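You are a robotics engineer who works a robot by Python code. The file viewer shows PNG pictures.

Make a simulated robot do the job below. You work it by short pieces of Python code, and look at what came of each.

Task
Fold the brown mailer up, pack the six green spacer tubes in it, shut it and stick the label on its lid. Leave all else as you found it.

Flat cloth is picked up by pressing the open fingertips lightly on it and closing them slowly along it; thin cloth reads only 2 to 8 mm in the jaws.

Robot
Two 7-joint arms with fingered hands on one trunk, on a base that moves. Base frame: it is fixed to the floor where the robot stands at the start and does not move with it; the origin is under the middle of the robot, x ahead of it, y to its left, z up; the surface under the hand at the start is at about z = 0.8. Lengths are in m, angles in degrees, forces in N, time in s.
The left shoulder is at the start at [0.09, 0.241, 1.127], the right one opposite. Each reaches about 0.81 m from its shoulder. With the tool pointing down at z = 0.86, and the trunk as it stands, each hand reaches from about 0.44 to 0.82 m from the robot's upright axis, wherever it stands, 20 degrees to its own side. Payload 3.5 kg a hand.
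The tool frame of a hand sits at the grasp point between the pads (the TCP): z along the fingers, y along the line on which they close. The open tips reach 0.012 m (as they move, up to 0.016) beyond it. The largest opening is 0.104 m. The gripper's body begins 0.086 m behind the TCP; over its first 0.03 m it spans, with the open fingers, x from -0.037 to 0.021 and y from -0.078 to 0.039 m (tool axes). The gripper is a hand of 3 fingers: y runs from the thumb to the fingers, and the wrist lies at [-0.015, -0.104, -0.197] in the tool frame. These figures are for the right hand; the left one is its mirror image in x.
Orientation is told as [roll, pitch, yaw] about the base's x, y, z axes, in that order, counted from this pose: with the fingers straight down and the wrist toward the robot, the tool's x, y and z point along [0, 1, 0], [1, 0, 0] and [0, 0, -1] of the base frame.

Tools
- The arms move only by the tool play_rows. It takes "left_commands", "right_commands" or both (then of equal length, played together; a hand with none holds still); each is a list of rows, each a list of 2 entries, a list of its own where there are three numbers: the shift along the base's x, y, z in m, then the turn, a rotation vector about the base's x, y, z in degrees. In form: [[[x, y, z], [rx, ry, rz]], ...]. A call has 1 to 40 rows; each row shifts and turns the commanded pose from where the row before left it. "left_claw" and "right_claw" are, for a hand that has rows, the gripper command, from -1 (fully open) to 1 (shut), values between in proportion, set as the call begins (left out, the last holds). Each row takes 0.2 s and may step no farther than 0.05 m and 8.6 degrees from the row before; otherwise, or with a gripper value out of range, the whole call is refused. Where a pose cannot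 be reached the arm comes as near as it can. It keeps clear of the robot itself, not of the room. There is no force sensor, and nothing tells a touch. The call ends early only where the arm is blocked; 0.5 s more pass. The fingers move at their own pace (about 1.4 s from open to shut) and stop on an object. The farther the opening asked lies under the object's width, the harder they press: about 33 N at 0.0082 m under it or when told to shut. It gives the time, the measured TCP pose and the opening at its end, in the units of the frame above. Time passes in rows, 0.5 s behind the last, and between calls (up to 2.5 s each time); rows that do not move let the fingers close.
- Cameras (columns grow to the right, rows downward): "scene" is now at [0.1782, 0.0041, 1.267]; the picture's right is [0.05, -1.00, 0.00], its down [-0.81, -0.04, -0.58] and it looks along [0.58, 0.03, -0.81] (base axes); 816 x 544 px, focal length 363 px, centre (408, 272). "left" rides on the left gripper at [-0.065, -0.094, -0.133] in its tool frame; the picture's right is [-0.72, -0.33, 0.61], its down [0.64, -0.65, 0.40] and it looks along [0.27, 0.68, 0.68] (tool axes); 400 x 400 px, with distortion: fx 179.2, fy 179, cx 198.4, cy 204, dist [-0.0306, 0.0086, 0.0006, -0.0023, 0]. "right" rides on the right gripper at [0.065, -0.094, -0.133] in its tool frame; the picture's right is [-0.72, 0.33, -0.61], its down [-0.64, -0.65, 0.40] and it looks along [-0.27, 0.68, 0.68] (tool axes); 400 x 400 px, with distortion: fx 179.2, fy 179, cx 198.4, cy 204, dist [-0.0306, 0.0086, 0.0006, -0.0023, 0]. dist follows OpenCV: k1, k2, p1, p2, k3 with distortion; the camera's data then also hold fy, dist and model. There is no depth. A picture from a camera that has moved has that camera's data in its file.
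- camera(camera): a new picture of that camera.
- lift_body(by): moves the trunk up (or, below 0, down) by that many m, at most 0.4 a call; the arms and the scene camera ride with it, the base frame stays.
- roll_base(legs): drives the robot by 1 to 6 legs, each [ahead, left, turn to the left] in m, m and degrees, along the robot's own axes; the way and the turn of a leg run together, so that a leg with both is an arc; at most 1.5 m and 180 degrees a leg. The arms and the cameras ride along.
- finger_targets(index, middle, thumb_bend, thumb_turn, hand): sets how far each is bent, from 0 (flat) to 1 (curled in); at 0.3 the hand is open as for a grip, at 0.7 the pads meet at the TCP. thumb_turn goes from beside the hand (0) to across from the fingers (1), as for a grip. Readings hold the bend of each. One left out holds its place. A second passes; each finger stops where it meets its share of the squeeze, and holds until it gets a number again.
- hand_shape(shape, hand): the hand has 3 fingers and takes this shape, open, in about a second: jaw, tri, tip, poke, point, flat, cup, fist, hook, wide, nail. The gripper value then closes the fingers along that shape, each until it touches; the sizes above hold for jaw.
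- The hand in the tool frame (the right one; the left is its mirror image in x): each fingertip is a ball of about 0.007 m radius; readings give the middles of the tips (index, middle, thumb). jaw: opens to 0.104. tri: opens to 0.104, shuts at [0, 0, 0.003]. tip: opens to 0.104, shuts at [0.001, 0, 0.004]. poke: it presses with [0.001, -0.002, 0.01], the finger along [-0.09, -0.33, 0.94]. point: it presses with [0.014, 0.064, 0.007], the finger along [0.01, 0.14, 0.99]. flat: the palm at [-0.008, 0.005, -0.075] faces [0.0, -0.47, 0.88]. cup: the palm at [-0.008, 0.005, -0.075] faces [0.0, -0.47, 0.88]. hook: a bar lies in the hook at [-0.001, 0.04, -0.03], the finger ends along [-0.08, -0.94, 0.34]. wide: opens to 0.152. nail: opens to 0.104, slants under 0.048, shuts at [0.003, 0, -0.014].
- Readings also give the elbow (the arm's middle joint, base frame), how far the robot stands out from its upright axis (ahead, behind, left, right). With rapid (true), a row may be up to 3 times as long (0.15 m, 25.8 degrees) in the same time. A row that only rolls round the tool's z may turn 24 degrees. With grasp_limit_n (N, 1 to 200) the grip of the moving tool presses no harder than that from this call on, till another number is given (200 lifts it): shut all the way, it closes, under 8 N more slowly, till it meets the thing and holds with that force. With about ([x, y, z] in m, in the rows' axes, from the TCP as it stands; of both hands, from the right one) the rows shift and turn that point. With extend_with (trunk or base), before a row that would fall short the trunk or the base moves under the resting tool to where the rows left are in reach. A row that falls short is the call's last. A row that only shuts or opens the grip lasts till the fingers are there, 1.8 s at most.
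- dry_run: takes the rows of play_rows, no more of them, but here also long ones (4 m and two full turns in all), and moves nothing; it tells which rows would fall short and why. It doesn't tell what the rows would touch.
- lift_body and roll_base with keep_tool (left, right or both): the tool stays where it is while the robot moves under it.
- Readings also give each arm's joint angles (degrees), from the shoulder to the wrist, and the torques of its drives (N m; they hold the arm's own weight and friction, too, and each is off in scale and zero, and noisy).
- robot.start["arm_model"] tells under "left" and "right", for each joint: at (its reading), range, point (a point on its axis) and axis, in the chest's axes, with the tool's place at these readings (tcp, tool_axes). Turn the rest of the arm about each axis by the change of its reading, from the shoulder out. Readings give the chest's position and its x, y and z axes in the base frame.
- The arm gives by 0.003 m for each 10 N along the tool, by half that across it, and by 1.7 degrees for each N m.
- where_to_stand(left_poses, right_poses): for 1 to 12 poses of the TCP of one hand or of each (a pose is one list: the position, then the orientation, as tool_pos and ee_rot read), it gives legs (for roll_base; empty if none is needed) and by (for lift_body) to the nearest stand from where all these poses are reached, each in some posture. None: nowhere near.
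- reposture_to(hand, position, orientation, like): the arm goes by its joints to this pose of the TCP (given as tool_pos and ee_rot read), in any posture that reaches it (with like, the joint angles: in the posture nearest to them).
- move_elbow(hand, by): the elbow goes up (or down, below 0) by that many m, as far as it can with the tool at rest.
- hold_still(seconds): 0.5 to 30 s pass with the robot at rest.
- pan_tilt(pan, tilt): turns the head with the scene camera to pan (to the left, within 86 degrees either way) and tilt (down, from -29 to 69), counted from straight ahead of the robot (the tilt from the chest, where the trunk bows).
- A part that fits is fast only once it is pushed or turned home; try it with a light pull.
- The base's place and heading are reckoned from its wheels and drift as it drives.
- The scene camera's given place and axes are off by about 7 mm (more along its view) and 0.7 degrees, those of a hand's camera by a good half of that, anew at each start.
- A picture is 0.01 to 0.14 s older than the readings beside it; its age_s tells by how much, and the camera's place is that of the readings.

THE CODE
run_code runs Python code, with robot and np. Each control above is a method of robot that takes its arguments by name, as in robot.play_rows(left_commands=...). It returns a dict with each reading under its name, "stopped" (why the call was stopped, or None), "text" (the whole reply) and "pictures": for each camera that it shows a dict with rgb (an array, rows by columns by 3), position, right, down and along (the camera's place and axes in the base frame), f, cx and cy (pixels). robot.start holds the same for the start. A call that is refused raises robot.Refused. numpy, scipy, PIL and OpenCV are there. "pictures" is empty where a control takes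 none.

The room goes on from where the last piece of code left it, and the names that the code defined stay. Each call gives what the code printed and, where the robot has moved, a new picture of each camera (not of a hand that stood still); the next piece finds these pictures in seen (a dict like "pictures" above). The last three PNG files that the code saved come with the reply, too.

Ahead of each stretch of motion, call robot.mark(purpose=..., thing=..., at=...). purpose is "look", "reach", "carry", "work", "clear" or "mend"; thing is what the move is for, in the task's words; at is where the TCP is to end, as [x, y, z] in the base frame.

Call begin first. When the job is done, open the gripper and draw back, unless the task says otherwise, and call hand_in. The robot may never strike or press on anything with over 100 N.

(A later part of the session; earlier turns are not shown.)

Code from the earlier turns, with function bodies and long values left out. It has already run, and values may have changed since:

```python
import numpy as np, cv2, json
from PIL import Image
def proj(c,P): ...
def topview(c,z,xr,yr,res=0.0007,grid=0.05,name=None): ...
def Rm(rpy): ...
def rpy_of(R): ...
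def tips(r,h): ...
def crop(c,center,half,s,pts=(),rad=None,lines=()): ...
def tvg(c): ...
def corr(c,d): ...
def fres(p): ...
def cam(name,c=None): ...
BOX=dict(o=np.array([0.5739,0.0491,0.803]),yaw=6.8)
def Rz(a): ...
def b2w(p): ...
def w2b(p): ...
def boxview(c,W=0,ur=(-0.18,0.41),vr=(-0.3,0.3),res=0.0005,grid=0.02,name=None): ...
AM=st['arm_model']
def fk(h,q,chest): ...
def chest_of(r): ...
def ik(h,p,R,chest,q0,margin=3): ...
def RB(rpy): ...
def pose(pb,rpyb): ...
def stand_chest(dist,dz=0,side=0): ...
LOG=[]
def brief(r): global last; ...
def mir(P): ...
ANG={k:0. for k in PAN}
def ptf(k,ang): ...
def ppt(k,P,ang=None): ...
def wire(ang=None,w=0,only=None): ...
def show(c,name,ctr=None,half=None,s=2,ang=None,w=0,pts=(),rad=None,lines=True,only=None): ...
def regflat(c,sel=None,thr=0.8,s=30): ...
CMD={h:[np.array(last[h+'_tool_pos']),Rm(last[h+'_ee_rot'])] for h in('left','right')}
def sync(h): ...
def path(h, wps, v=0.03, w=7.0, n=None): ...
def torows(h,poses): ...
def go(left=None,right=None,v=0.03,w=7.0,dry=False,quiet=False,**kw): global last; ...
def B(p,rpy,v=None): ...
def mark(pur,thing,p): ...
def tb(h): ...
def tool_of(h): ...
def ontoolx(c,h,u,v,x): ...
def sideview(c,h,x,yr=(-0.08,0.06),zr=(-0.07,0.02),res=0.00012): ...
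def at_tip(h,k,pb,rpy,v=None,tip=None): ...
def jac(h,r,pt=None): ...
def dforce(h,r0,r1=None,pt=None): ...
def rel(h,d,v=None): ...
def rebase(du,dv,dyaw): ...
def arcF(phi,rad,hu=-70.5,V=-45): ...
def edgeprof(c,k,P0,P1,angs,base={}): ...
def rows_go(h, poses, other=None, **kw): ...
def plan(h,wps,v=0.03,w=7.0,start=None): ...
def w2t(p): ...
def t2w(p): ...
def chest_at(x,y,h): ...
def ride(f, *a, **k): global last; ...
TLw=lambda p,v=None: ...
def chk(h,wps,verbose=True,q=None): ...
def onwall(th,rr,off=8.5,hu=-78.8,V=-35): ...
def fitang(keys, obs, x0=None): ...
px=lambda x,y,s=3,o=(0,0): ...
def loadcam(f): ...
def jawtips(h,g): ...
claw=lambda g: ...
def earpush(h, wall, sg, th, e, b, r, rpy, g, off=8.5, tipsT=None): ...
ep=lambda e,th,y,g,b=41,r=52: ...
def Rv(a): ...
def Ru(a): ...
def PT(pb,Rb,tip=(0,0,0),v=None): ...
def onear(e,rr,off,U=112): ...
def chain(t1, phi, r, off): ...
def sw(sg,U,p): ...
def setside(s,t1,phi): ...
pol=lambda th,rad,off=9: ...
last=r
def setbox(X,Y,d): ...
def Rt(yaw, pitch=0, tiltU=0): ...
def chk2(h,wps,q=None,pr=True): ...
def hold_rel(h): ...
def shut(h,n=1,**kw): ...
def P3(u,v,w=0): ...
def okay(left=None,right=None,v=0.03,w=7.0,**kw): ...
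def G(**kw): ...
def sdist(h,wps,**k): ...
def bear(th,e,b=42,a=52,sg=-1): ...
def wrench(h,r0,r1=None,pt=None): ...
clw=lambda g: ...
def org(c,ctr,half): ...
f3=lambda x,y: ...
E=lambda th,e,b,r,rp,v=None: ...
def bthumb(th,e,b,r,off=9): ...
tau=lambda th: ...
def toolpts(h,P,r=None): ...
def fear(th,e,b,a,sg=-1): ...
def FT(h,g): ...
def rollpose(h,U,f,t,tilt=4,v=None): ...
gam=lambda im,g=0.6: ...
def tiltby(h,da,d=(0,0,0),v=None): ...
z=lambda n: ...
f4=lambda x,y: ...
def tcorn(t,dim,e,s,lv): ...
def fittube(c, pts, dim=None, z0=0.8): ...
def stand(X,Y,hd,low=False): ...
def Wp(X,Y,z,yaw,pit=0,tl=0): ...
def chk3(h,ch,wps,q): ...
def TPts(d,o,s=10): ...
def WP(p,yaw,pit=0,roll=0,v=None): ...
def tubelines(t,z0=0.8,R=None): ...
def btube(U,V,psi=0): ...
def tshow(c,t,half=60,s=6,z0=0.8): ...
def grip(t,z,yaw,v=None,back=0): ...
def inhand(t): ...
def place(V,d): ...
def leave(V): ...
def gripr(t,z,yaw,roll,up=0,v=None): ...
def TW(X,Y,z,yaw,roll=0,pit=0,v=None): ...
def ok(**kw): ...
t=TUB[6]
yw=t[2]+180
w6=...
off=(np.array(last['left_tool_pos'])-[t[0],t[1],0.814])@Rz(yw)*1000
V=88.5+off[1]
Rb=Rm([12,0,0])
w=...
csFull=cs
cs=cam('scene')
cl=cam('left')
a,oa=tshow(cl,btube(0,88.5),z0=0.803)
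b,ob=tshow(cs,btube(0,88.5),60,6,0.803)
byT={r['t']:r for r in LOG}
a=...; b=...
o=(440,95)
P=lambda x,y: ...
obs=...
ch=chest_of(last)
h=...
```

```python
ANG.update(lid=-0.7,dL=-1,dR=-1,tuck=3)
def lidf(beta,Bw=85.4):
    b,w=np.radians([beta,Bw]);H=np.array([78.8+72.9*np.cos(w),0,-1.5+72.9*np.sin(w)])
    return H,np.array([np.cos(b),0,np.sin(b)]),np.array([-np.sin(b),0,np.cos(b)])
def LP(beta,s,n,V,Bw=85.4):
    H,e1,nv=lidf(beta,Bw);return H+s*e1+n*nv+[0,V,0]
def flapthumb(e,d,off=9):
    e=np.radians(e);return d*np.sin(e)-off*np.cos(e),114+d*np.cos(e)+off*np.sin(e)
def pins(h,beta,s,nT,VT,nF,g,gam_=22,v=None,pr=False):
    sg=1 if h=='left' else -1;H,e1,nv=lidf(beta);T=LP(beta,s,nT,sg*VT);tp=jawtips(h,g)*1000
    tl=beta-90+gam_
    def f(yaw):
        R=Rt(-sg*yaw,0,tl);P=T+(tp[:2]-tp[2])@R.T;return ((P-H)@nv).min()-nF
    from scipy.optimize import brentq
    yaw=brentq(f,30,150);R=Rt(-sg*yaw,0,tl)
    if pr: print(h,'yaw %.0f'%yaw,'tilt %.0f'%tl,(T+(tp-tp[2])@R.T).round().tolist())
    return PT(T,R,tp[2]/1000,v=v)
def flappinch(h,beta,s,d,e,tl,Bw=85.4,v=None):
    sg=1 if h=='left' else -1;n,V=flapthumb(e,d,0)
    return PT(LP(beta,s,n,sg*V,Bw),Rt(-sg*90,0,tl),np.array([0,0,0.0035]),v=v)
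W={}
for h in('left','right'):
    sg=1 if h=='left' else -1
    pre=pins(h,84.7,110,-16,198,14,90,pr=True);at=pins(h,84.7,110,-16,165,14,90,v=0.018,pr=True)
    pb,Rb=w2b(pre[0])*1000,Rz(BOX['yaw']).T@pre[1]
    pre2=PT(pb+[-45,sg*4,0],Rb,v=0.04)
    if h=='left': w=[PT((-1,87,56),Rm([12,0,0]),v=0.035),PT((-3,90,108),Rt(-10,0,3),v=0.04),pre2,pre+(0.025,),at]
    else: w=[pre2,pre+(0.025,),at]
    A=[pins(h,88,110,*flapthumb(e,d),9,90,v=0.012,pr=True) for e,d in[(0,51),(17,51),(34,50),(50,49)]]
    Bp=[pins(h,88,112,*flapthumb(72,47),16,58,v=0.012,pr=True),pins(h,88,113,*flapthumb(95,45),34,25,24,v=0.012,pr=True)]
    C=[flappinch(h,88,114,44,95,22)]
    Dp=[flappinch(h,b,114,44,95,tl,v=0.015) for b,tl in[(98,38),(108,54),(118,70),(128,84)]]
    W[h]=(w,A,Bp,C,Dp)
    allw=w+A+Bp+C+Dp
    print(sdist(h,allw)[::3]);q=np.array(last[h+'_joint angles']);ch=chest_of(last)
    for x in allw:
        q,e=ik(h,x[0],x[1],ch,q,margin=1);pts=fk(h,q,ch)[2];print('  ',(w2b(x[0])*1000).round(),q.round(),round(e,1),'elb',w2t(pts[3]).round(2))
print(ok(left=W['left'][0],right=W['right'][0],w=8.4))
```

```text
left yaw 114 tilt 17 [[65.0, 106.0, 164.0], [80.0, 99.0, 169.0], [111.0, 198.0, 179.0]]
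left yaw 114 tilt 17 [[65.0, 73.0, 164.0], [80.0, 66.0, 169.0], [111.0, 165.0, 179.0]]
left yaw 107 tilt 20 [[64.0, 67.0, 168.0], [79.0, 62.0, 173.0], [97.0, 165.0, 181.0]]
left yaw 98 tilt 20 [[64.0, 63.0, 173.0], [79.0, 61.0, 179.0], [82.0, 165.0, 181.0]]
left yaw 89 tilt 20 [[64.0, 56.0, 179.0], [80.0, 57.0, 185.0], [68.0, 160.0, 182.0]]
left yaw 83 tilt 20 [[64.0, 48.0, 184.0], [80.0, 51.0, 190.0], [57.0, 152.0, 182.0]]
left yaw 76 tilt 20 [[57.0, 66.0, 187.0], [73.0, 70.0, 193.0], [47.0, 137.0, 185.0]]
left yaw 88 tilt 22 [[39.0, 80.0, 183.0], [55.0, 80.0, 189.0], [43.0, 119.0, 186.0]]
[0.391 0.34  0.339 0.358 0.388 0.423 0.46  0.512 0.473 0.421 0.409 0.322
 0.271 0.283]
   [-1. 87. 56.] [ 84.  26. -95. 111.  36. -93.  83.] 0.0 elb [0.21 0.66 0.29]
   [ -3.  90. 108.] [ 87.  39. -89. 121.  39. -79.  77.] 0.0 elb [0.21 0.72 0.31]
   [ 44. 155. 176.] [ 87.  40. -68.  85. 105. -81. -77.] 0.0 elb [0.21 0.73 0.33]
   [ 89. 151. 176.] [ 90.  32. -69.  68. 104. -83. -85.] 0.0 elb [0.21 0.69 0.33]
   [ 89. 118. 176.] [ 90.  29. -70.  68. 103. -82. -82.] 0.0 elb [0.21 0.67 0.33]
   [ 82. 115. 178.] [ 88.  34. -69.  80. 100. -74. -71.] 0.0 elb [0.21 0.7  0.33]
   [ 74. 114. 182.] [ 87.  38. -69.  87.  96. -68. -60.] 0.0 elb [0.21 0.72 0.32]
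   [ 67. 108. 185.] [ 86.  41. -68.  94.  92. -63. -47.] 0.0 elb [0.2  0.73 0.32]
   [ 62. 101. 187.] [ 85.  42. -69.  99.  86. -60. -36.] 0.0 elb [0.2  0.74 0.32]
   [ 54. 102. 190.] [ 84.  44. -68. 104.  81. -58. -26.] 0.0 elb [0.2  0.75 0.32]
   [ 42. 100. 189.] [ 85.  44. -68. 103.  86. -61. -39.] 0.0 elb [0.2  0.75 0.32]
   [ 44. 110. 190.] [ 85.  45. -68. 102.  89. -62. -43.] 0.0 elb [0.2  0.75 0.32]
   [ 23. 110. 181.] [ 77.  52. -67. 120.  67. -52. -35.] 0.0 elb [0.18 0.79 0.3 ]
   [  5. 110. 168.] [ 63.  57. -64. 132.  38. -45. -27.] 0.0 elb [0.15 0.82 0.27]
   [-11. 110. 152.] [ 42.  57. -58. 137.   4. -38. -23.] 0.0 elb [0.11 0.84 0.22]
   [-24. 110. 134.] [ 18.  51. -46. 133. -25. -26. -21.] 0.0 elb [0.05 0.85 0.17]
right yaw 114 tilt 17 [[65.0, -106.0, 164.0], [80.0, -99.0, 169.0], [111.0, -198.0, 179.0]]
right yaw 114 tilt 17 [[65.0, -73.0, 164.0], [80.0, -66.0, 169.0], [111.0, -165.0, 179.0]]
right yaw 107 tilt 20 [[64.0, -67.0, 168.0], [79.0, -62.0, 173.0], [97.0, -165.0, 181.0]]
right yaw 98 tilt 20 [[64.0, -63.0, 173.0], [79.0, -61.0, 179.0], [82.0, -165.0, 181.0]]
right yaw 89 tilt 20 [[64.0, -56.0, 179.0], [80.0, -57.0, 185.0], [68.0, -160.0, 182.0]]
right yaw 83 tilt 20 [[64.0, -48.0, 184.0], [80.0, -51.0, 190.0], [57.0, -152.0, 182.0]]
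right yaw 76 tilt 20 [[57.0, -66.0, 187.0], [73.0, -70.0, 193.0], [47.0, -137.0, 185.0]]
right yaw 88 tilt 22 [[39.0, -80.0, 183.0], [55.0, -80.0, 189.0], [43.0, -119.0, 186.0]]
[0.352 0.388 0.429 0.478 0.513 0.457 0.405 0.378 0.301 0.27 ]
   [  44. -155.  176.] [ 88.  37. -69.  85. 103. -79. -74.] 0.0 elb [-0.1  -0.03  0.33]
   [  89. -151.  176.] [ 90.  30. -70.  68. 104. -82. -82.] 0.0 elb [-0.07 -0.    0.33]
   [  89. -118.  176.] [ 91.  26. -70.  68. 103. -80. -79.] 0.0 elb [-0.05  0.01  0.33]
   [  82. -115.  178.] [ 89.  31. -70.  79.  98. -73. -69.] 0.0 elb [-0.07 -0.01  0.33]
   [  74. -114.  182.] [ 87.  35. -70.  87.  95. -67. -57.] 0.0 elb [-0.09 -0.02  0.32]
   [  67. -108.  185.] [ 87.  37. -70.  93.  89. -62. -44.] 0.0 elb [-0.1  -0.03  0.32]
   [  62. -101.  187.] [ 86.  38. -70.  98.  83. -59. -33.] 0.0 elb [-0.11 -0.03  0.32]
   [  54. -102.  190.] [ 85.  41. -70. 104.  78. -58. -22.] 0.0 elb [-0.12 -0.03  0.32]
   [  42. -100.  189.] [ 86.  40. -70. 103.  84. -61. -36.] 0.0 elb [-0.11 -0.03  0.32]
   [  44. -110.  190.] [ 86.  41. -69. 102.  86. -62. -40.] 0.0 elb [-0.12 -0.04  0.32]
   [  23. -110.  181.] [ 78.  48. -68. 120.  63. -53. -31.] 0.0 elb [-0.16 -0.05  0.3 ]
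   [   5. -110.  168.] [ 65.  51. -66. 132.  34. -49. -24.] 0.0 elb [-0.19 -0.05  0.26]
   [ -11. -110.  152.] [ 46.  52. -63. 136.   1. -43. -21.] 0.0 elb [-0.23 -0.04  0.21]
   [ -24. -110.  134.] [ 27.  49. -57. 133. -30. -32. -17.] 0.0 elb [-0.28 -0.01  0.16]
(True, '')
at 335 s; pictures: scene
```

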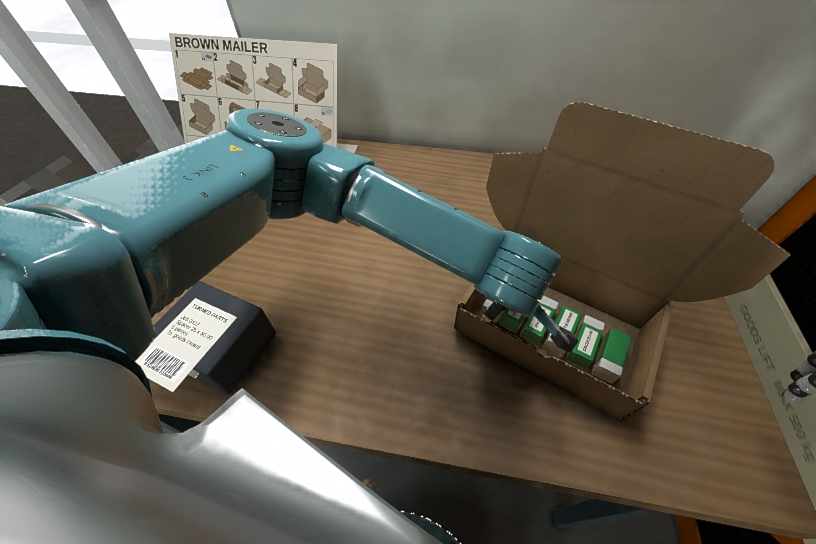

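```python
mark('clear','green spacer tube 6 of 6',CMD['left'][0]+[0,0,0.08])
shut('left',1,c=clw(88))
r=robot.pan_tilt(pan=0,tilt=44);last=r
W={}
for h in('left','right'):
    sg=1 if h=='left' else -1
    pre=pins(h,84.7,114,-18,198,14,88,25);at=pins(h,84.7,114,-17,165,14,88,25,v=0.016,pr=True)
    pb,Rb=w2b(pre[0])*1000,Rz(BOX['yaw']).T@pre[1]
    pre2=PT(pb+[-45,sg*4,0],Rb,v=0.04)
    W[h]=[PT((-1,87,56),Rm([12,0,0]),v=0.035),PT((-3,90,108),Rt(-10,0,3),v=0.04),pre2,pre+(0.025,),at] if h=='left' else [pre2,pre+(0.025,),at]
mark('reach','dust flaps of the mailer',W['left'][-1][0])
G(left=W['left'],right=W['right'],right_claw=claw(88),w=8.4)
print(tb('left'),tb('right'))
cs=cam('scene');cl=cam('left');cr=cam('right')
show(cs,'s2.png',[0.03,0,0.13],(200,170),4,lines=True)
a=show(cl,None,None,None,2,lines=False);b=show(cr,None,None,None,2,lines=False)
Image.fromarray(gam(np.hstack([a,b]))).save('h.png')
```

```text
t 336.2 stopped None
  left pos [0.6055, 0.1299, 0.8205] box [-1.4 88.7 17.5] rot [11.5, 0.0, -3.9] w 0.0873 wide [0.36, 0.36, 0.37, 0.98] q [80.5, 25.9, -97.8, 108.3, 31.0, -89.0, 85.2] elb [0.4692, 0.384, 1.0694]
  right pos [0.5333, -0.2212, 0.9383] box [ -47.7 -266.8  135.3] rot [-0.2, 0.0, 53.7] w 0.0708 jaw [0.43, 0.43, 0.43, 0.99] q [76.6, 72.8, -70.3, 117.5, 93.6, -55.5, -17.5] elb [0.2481, -0.4658, 1.1326]
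left yaw 116 tilt 20 [[65.0, 76.0, 165.0], [80.0, 68.0, 170.0], [112.0, 165.0, 183.0]]
right yaw 116 tilt 20 [[65.0, -76.0, 165.0], [80.0, -68.0, 170.0], [112.0, -165.0, 183.0]]
t 342.5 stopped None
  left pos [0.6984, 0.1536, 0.9824] box [ 89.5 119.1 179.4] rot [17.4, 8.3, -118.9] w 0.0874 wide [0.36, 0.36, 0.37, 0.98] q [98.2, 31.6, -84.4, 71.4, 112.8, -73.4, -84.7] elb [0.4738, 0.4132, 1.1664]
  right pos [0.6815, -0.0822, 0.9797] box [  89.9 -117.3  176.7] rot [-17.6, 8.3, 110.4] w 0.0886 jaw [0.36, 0.36, 0.36, 0.98] q [89.9, 26.7, -69.8, 70.8, 100.5, -79.4, -80.1] elb [0.4314, -0.309, 1.1348]
  err left [-0.6 -0.   1. ] [ 0.1  0.5 -0.1]
  err right [-0.2  1.8 -1.7] [ 0.1  0.3 -0. ]
[[ 65.2  76.4 167.3]
 [ 78.9  68.5 171.4]
 [111.7 165.6 183.9]] [[  65.1  -74.1  164.2]
 [  79.6  -66.6  169.1]
 [ 112.2 -164.8  181.9]]
at 343 s; pictures: scene, right, left, s2.png, h.png
```

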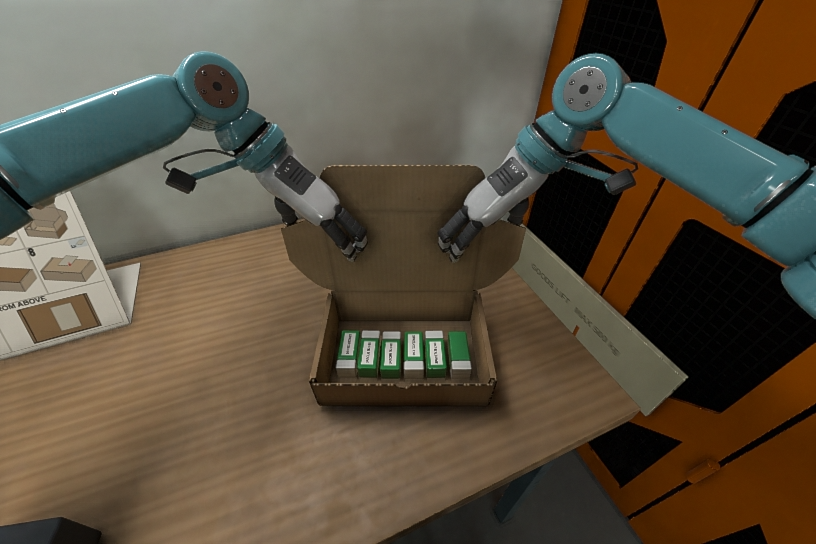

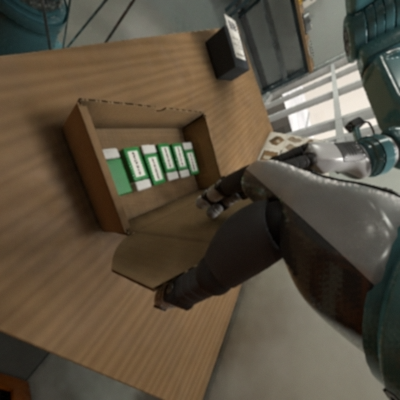

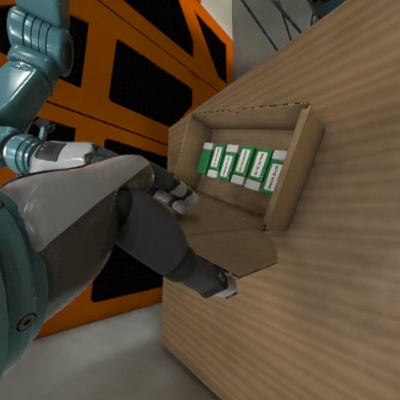

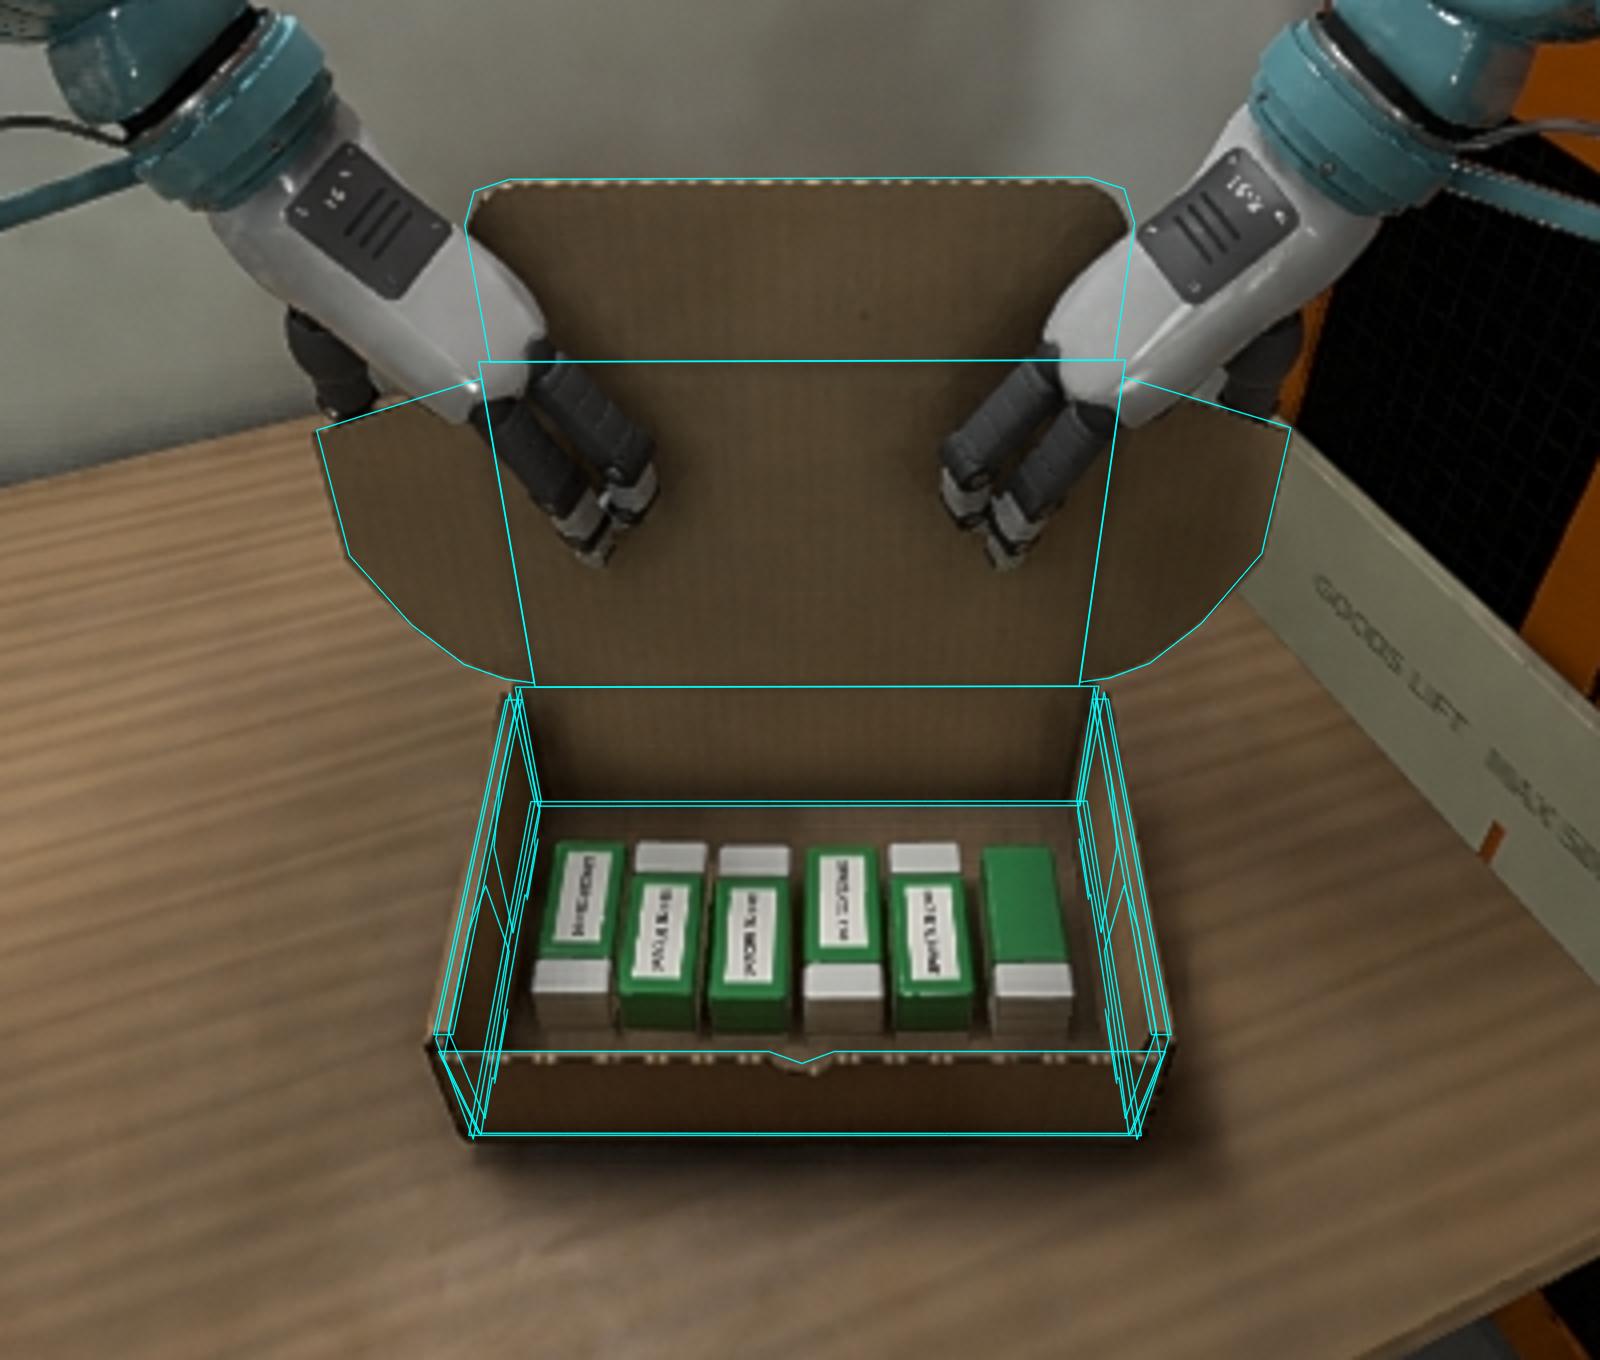

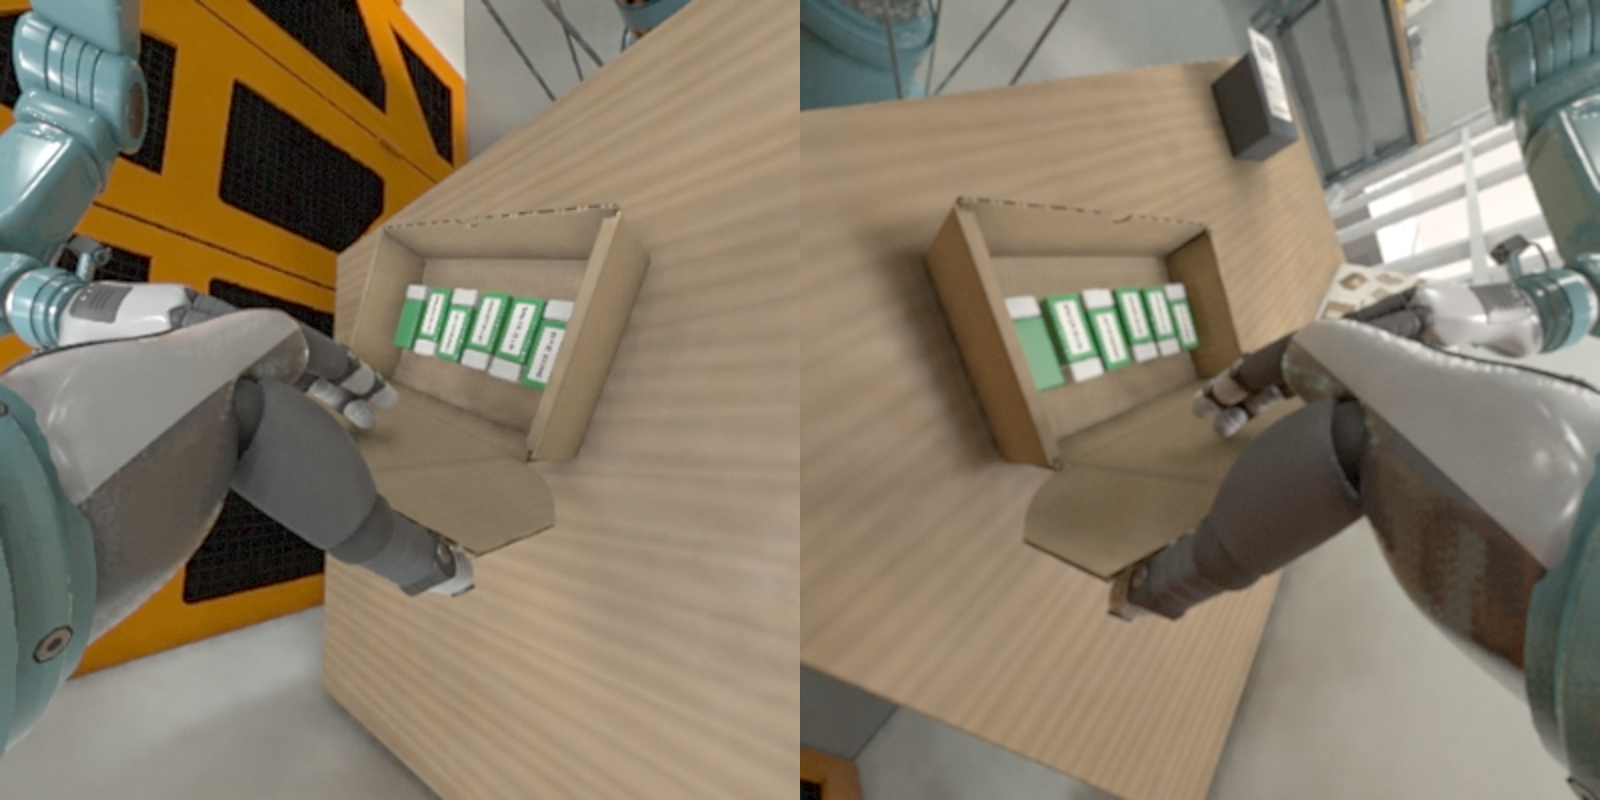

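```python
A={h:[pins(h,87.5,114,*flapthumb(e,d,10),9,88,24,v=0.01) for e,d in[(0,51),(17,51),(34,50),(52,49)]] for h in('left','right')}
mark('work','fold the dust flaps in',A['left'][-1][0])
G(left=A['left'],right=A['right'],w=6)
print(tb('left'),tb('right'))
ANG.update(lid=2,dL=52,dR=52)
cs=cam('scene');cl=cam('left');cr=cam('right')
show(cs,'s2.png',[0.03,0,0.13],(170,150),4,lines=True)
a=show(cl,None,None,None,2,lines=True,only=['lid','dL']);b=show(cr,None,None,None,2,lines=True,only=['lid','dR'])
Image.fromarray(gam(np.hstack([a,b]))).save('h.png')
```

```text
t 344.2 stopped None
  left pos [0.6693, 0.1365, 0.9961] box [ 61.7  99.9 193.1] rot [20.9, -3.2, -86.9] w 0.0875 wide [0.36, 0.37, 0.36, 0.98] q [101.4, 45.0, -90.9, 100.6, 94.8, -45.9, -34.9] elb [0.4406, 0.4745, 1.1729]
  right pos [0.6559, -0.0634, 0.994] box [  63.  -100.4  191. ] rot [-21.4, -3.1, 78.4] w 0.0889 jaw [0.36, 0.38, 0.35, 0.98] q [86.6, 39.6, -71.3, 100.1, 82.4, -57.4, -31.2] elb [0.3926, -0.3699, 1.1228]
  err left [-1.  -1.6  1.2] [-0.3  0.4 -0.2]
  err right [ 0.3  1.1 -0.9] [ 0.1 -0.1  0.1]
[[ 64.3  49.4 190.8]
 [ 79.3  51.4 196.4]
 [ 58.  151.7 187.3]] [[  65.5  -49.2  188.3]
 [  80.1  -54.4  193.6]
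 [  58.5 -152.9  186.1]]
at 344 s; pictures: scene, right, left, s2.png, h.png
```

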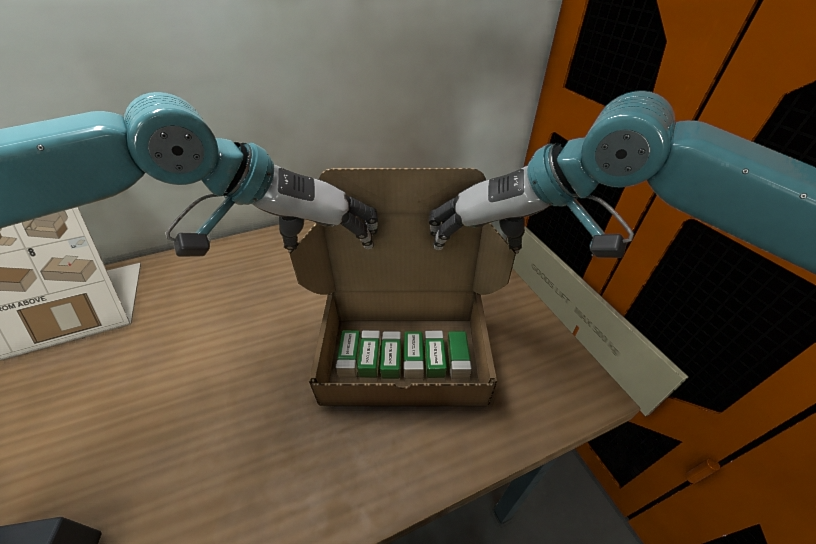

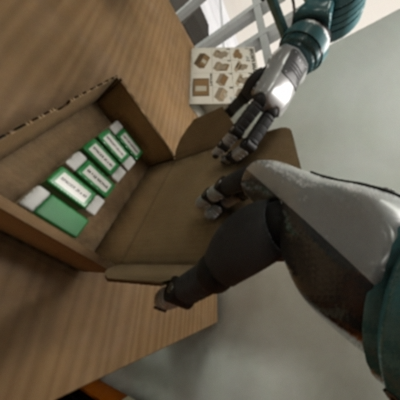

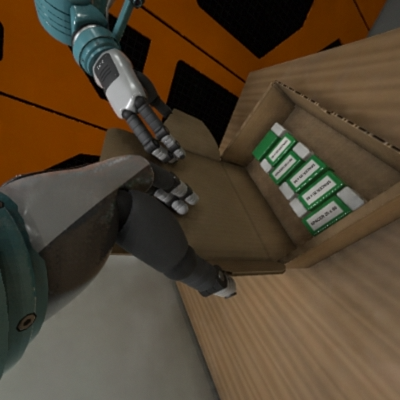

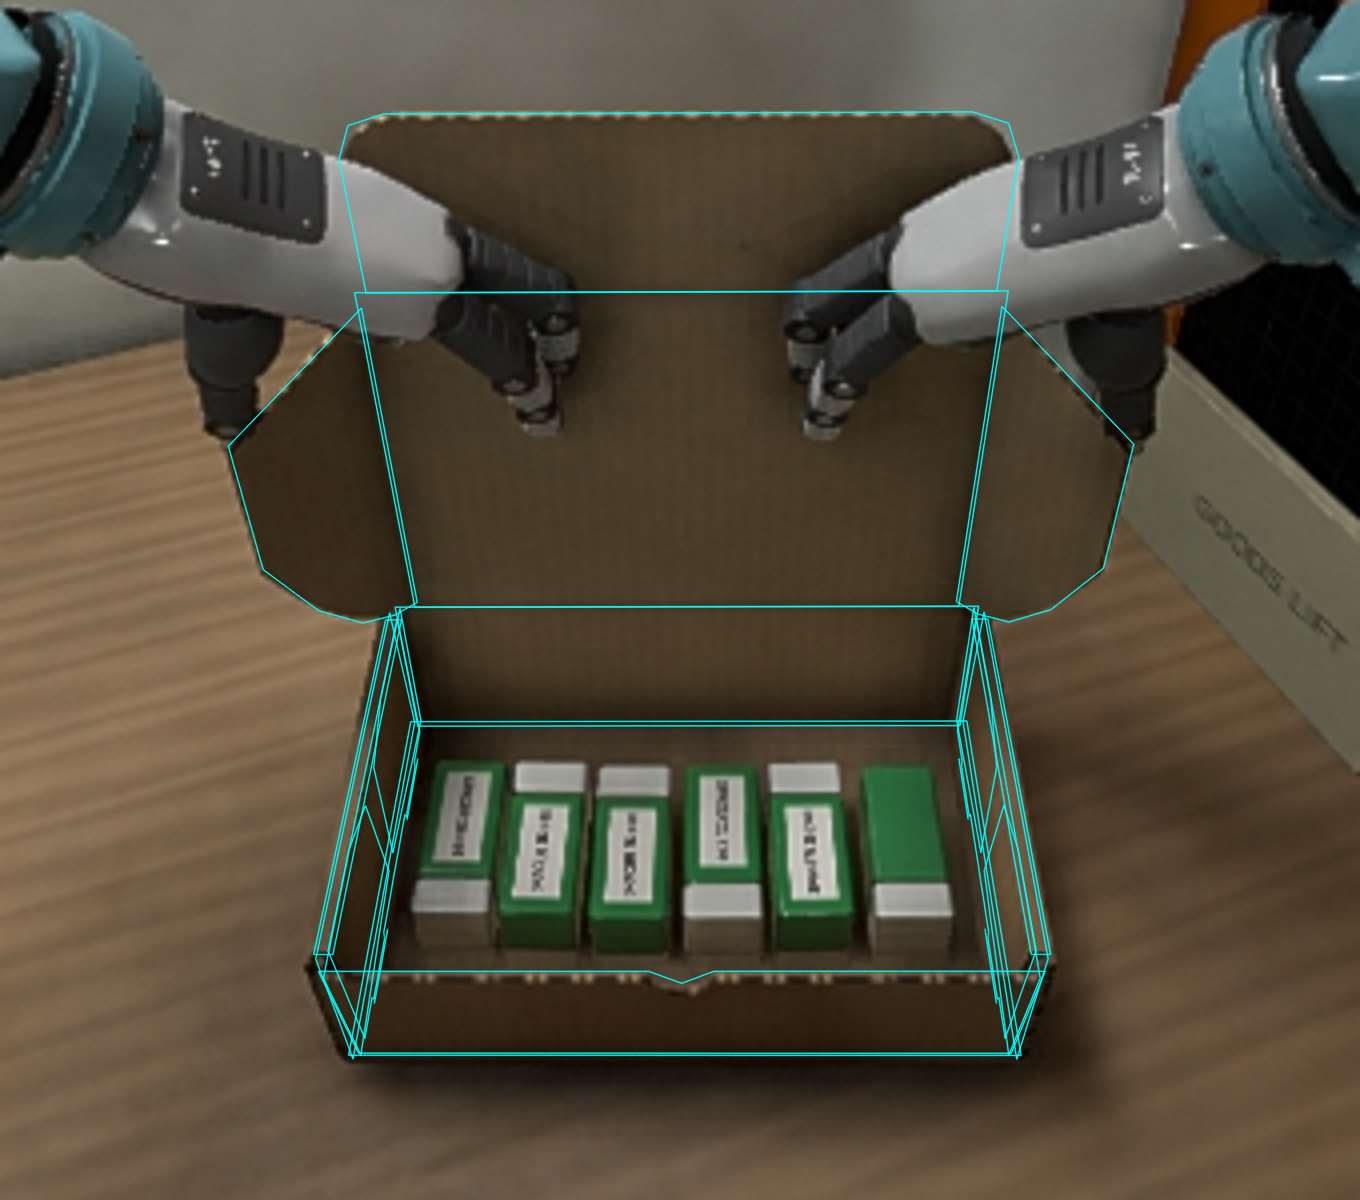

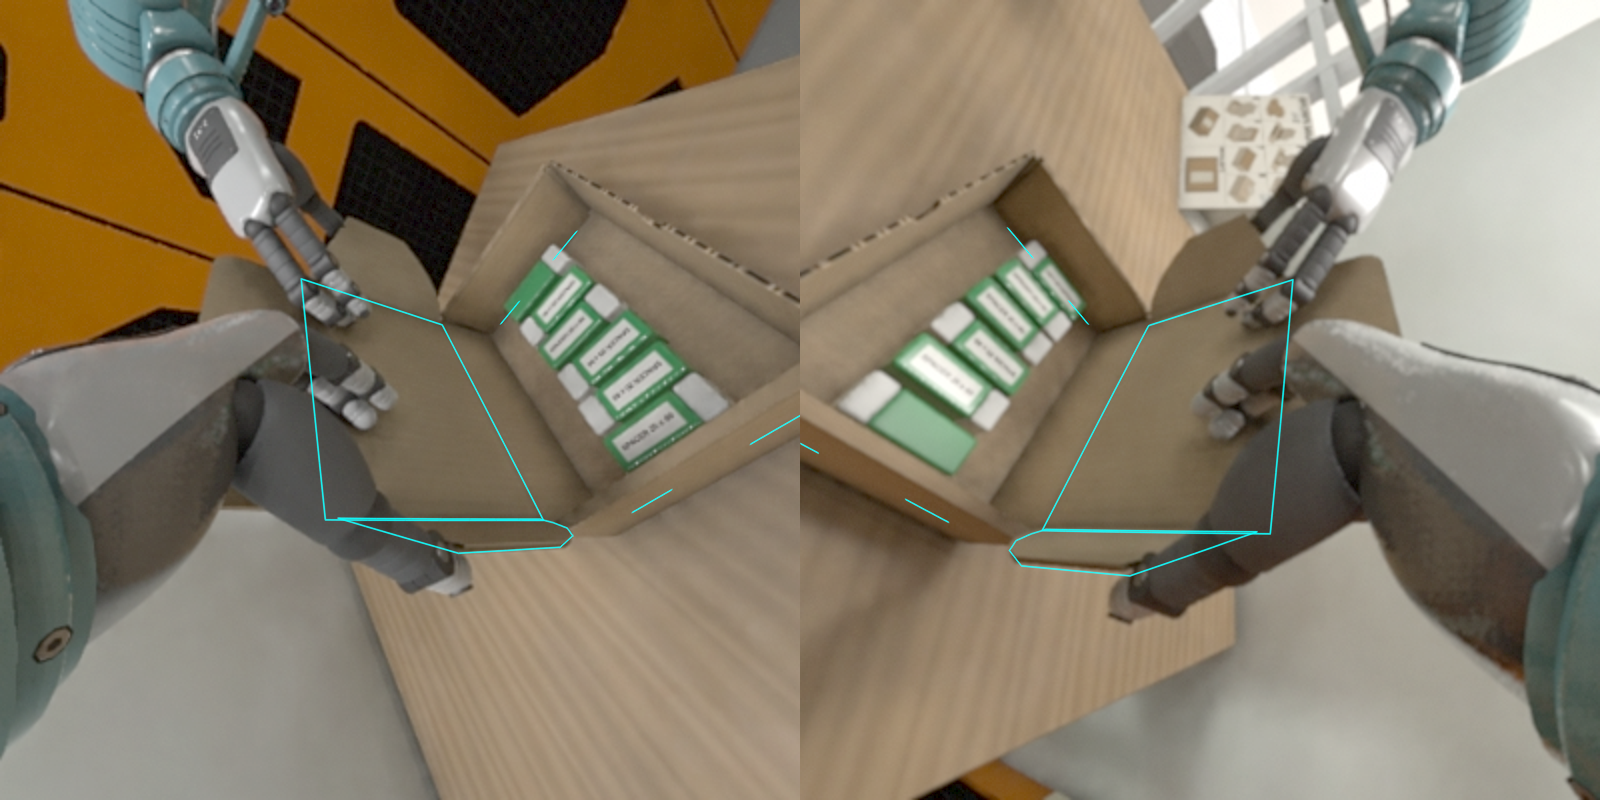

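```python
Bp={h:[pins(h,87.5,114,*flapthumb(74,47),17,56,24,v=0.01),pins(h,87.5,114,*flapthumb(92,45),34,26,24,v=0.01)] for h in('left','right')}
G(left=Bp['left'],right=Bp['right'],left_claw=clw(26),right_claw=claw(26),grasp_limit_n=15,w=8)
print(tb('left'),tb('right'))
C={h:[flappinch(h,87.5,114,44,95,22,v=0.01)] for h in('left','right')}
G(left=C['left'],right=C['right'],left_claw=1,right_claw=1,grasp_limit_n=15)
print(tb('left'),tb('right'))
ANG.update(lid=2,dL=95,dR=95)
cs=cam('scene');cl=cam('left');cr=cam('right')
show(cs,'s2.png',[0.03,0,0.13],(170,150),4,lines=True)
a=show(cl,None,None,None,2,lines=True,only=['lid','dL']);b=show(cr,None,None,None,2,lines=True,only=['lid','dR'])
Image.fromarray(gam(np.hstack([a,b]))).save('h.png')
```

```text
t 345.3 stopped None
  left pos [0.6513, 0.1382, 0.9946] box [ 43.7 100.3 191.6] rot [21.2, -0.7, -93.0] w 0.0607 wide [0.57, 0.56, 0.37, 0.99] q [101.1, 45.8, -90.0, 102.7, 97.5, -49.0, -41.1] elb [0.4393, 0.4805, 1.1753]
  right pos [0.6344, -0.0637, 0.9928] box [  41.6 -102.3  189.8] rot [-21.5, -0.5, 84.4] w 0.0625 jaw [0.57, 0.57, 0.33, 0.98] q [86.7, 40.4, -71.2, 102.3, 85.7, -59.9, -36.7] elb [0.3887, -0.3722, 1.1248]
  err left [-0.  -1.1  1.6] [-0.2  0.3 -0. ]
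  err right [-2.1 -0.9 -0.2] [ 0.  -0.  -0.2]
[[ 40.3  75.4 185.3]
 [ 56.5  76.  192.1]
 [ 45.5 152.4 188.1]] [[  38.2  -77.9  184. ]
 [  54.2  -79.5  190.3]
 [  42.5 -157.5  186.6]]
t 346.2 stopped None
  left pos [0.6502, 0.1486, 0.9944] box [ 41.8 110.6 191.4] rot [21.6, 0.0, -94.0] w 0.0271 wide [0.71, 0.67, 0.56, 1.0] q [100.8, 47.0, -89.6, 102.6, 98.6, -49.8, -44.0] elb [0.4345, 0.4801, 1.1762]
  right pos [0.6361, -0.0725, 0.9928] box [  43.9 -110.9  189.8] rot [-22.0, -0.1, 85.6] w 0.0303 jaw [0.7, 0.65, 0.56, 1.0] q [86.4, 41.6, -70.8, 102.2, 86.8, -60.2, -39.6] elb [0.3833, -0.3791, 1.1233]
  err left [-2.7  0.4  1.2] [0.  0.4 0.2]
  err right [-0.6 -0.8 -0.4] [ 0.1 -0.  -0.2]
[[ 36.9 104.3 188.9]
 [ 52.6  97.5 193.7]
 [ 41.9 132.8 189. ]] [[  38.8  -99.   186.9]
 [  55.   -95.7  192.4]
 [  45.7 -138.7  185.7]]
at 347 s; pictures: scene, right, left, s2.png, h.png
```

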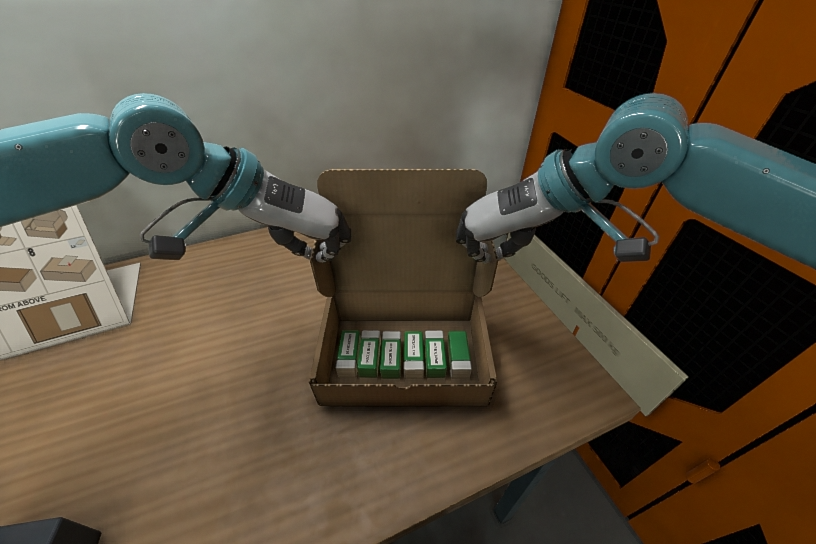

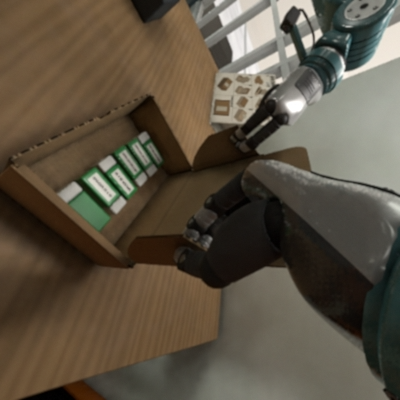

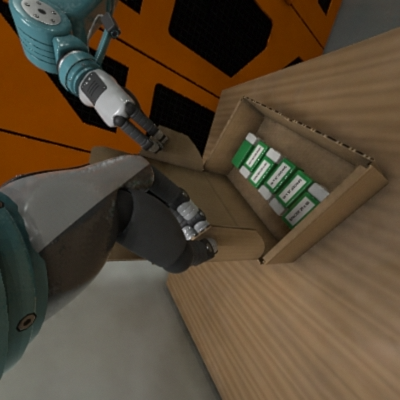

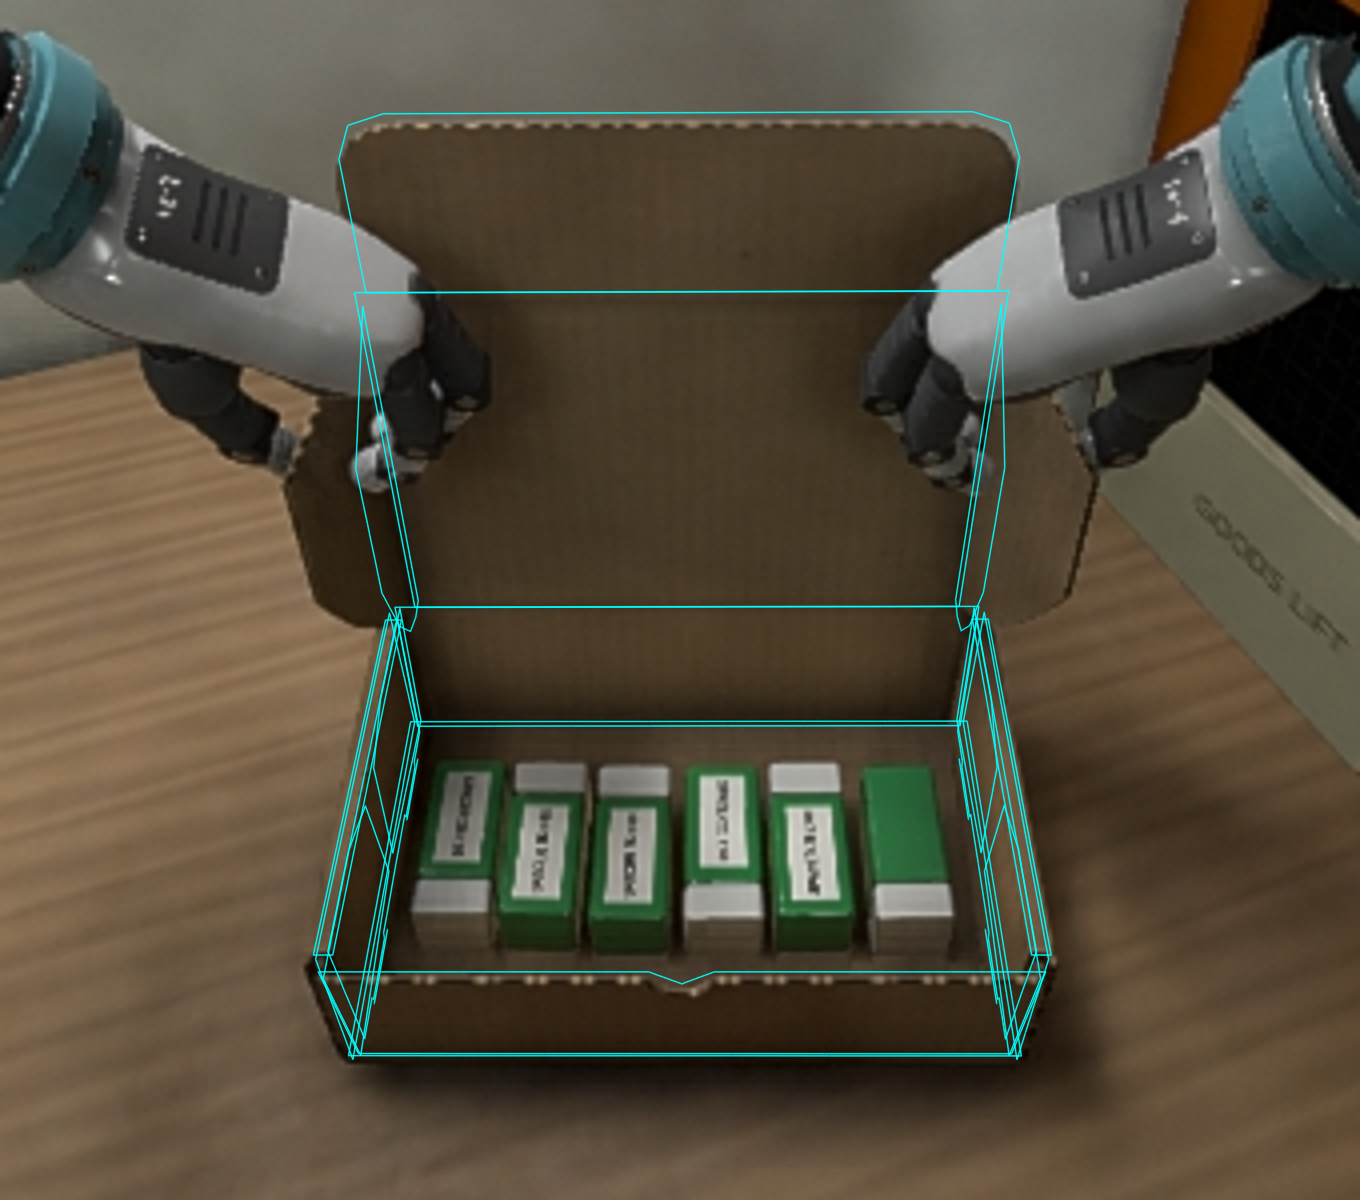

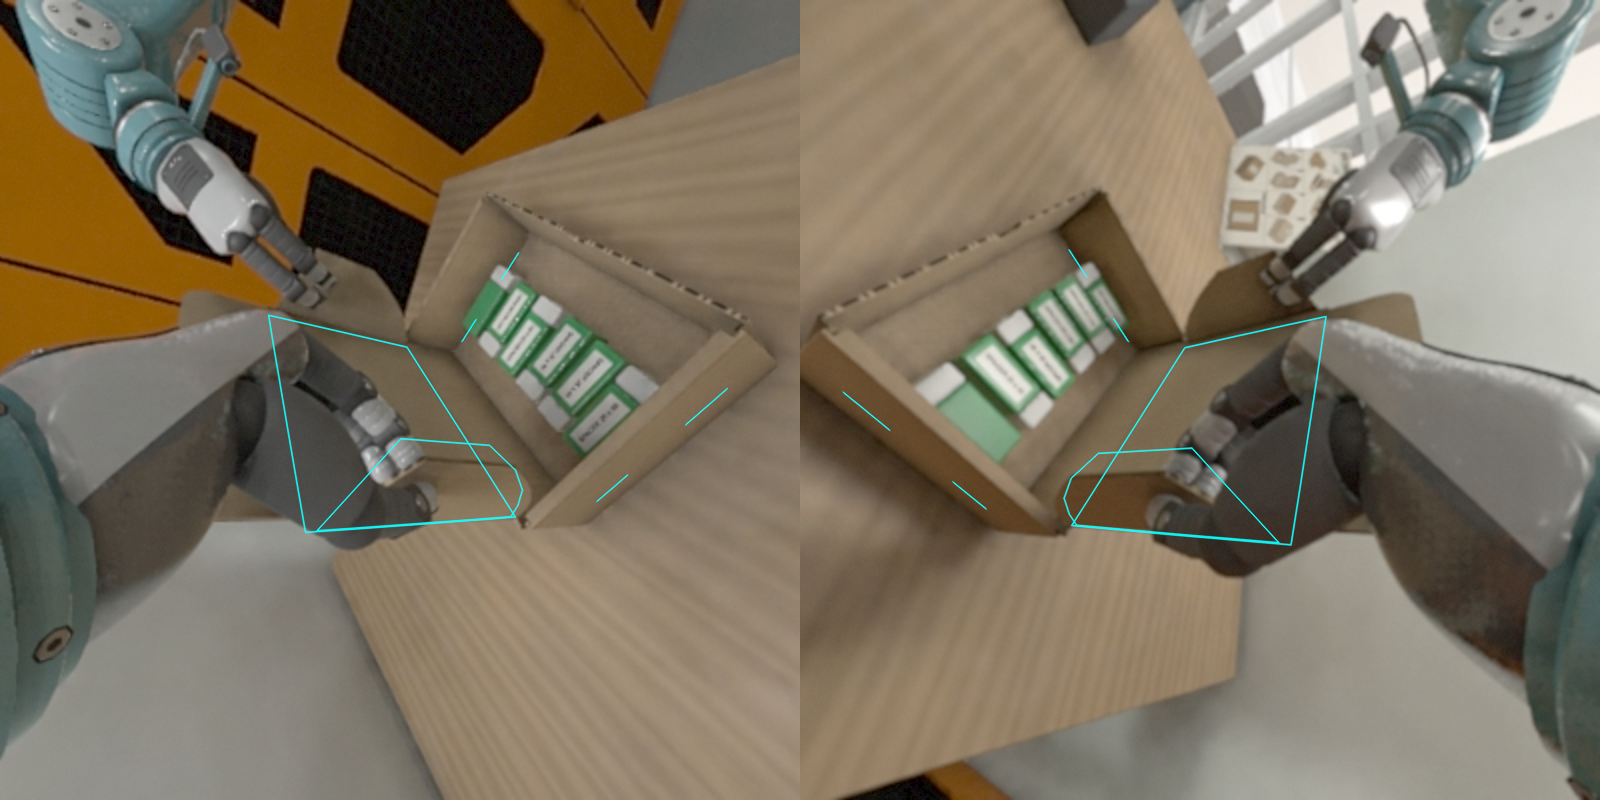

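```python
Z=[[[0,0,0],[0,0,0]]]
r=robot.play_rows(left_commands=Z,right_commands=Z,left_claw=1,right_claw=1);brief(r)
print(tb('left'),tb('right'))
cs=cam('scene');cl=cam('left');cr=cam('right')
ANG.update(lid=5,dL=95,dR=95)
show(cs,'s2.png',[0.03,0,0.13],(170,150),4,lines=True)
a=show(cl,None,None,None,2,lines=True,only=['lid','dL']);b=show(cr,None,None,None,2,lines=True,only=['lid','dR'])
Image.fromarray(gam(np.hstack([a,b]))).save('h.png')
```

```text
t 347.3 stopped None
  left pos [0.6513, 0.1477, 0.995] box [ 43.  109.8 192. ] rot [21.7, -0.1, -93.8] w 0.0 wide [0.73, 0.72, 0.62, 1.0] q [100.9, 46.9, -89.5, 102.6, 98.6, -49.8, -43.9] elb [0.4343, 0.4839, 1.1763]
  right pos [0.6358, -0.0734, 0.9912] box [  43.7 -111.9  188.2] rot [-22.0, -0.1, 85.6] w 0.0011 jaw [0.73, 0.72, 0.62, 1.0] q [86.4, 41.5, -70.8, 102.2, 86.8, -60.2, -39.5] elb [0.3833, -0.3791, 1.1233]
[[ 36.1 114.7 188.1]
 [ 54.7 111.6 194.3]
 [ 43.3 126.2 190.8]] [[  38.7 -117.1  185.8]
 [  54.3 -114.   189.5]
 [  43.6 -129.3  185.8]]
at 347 s; pictures: scene, right, left, s2.png, h.png
```

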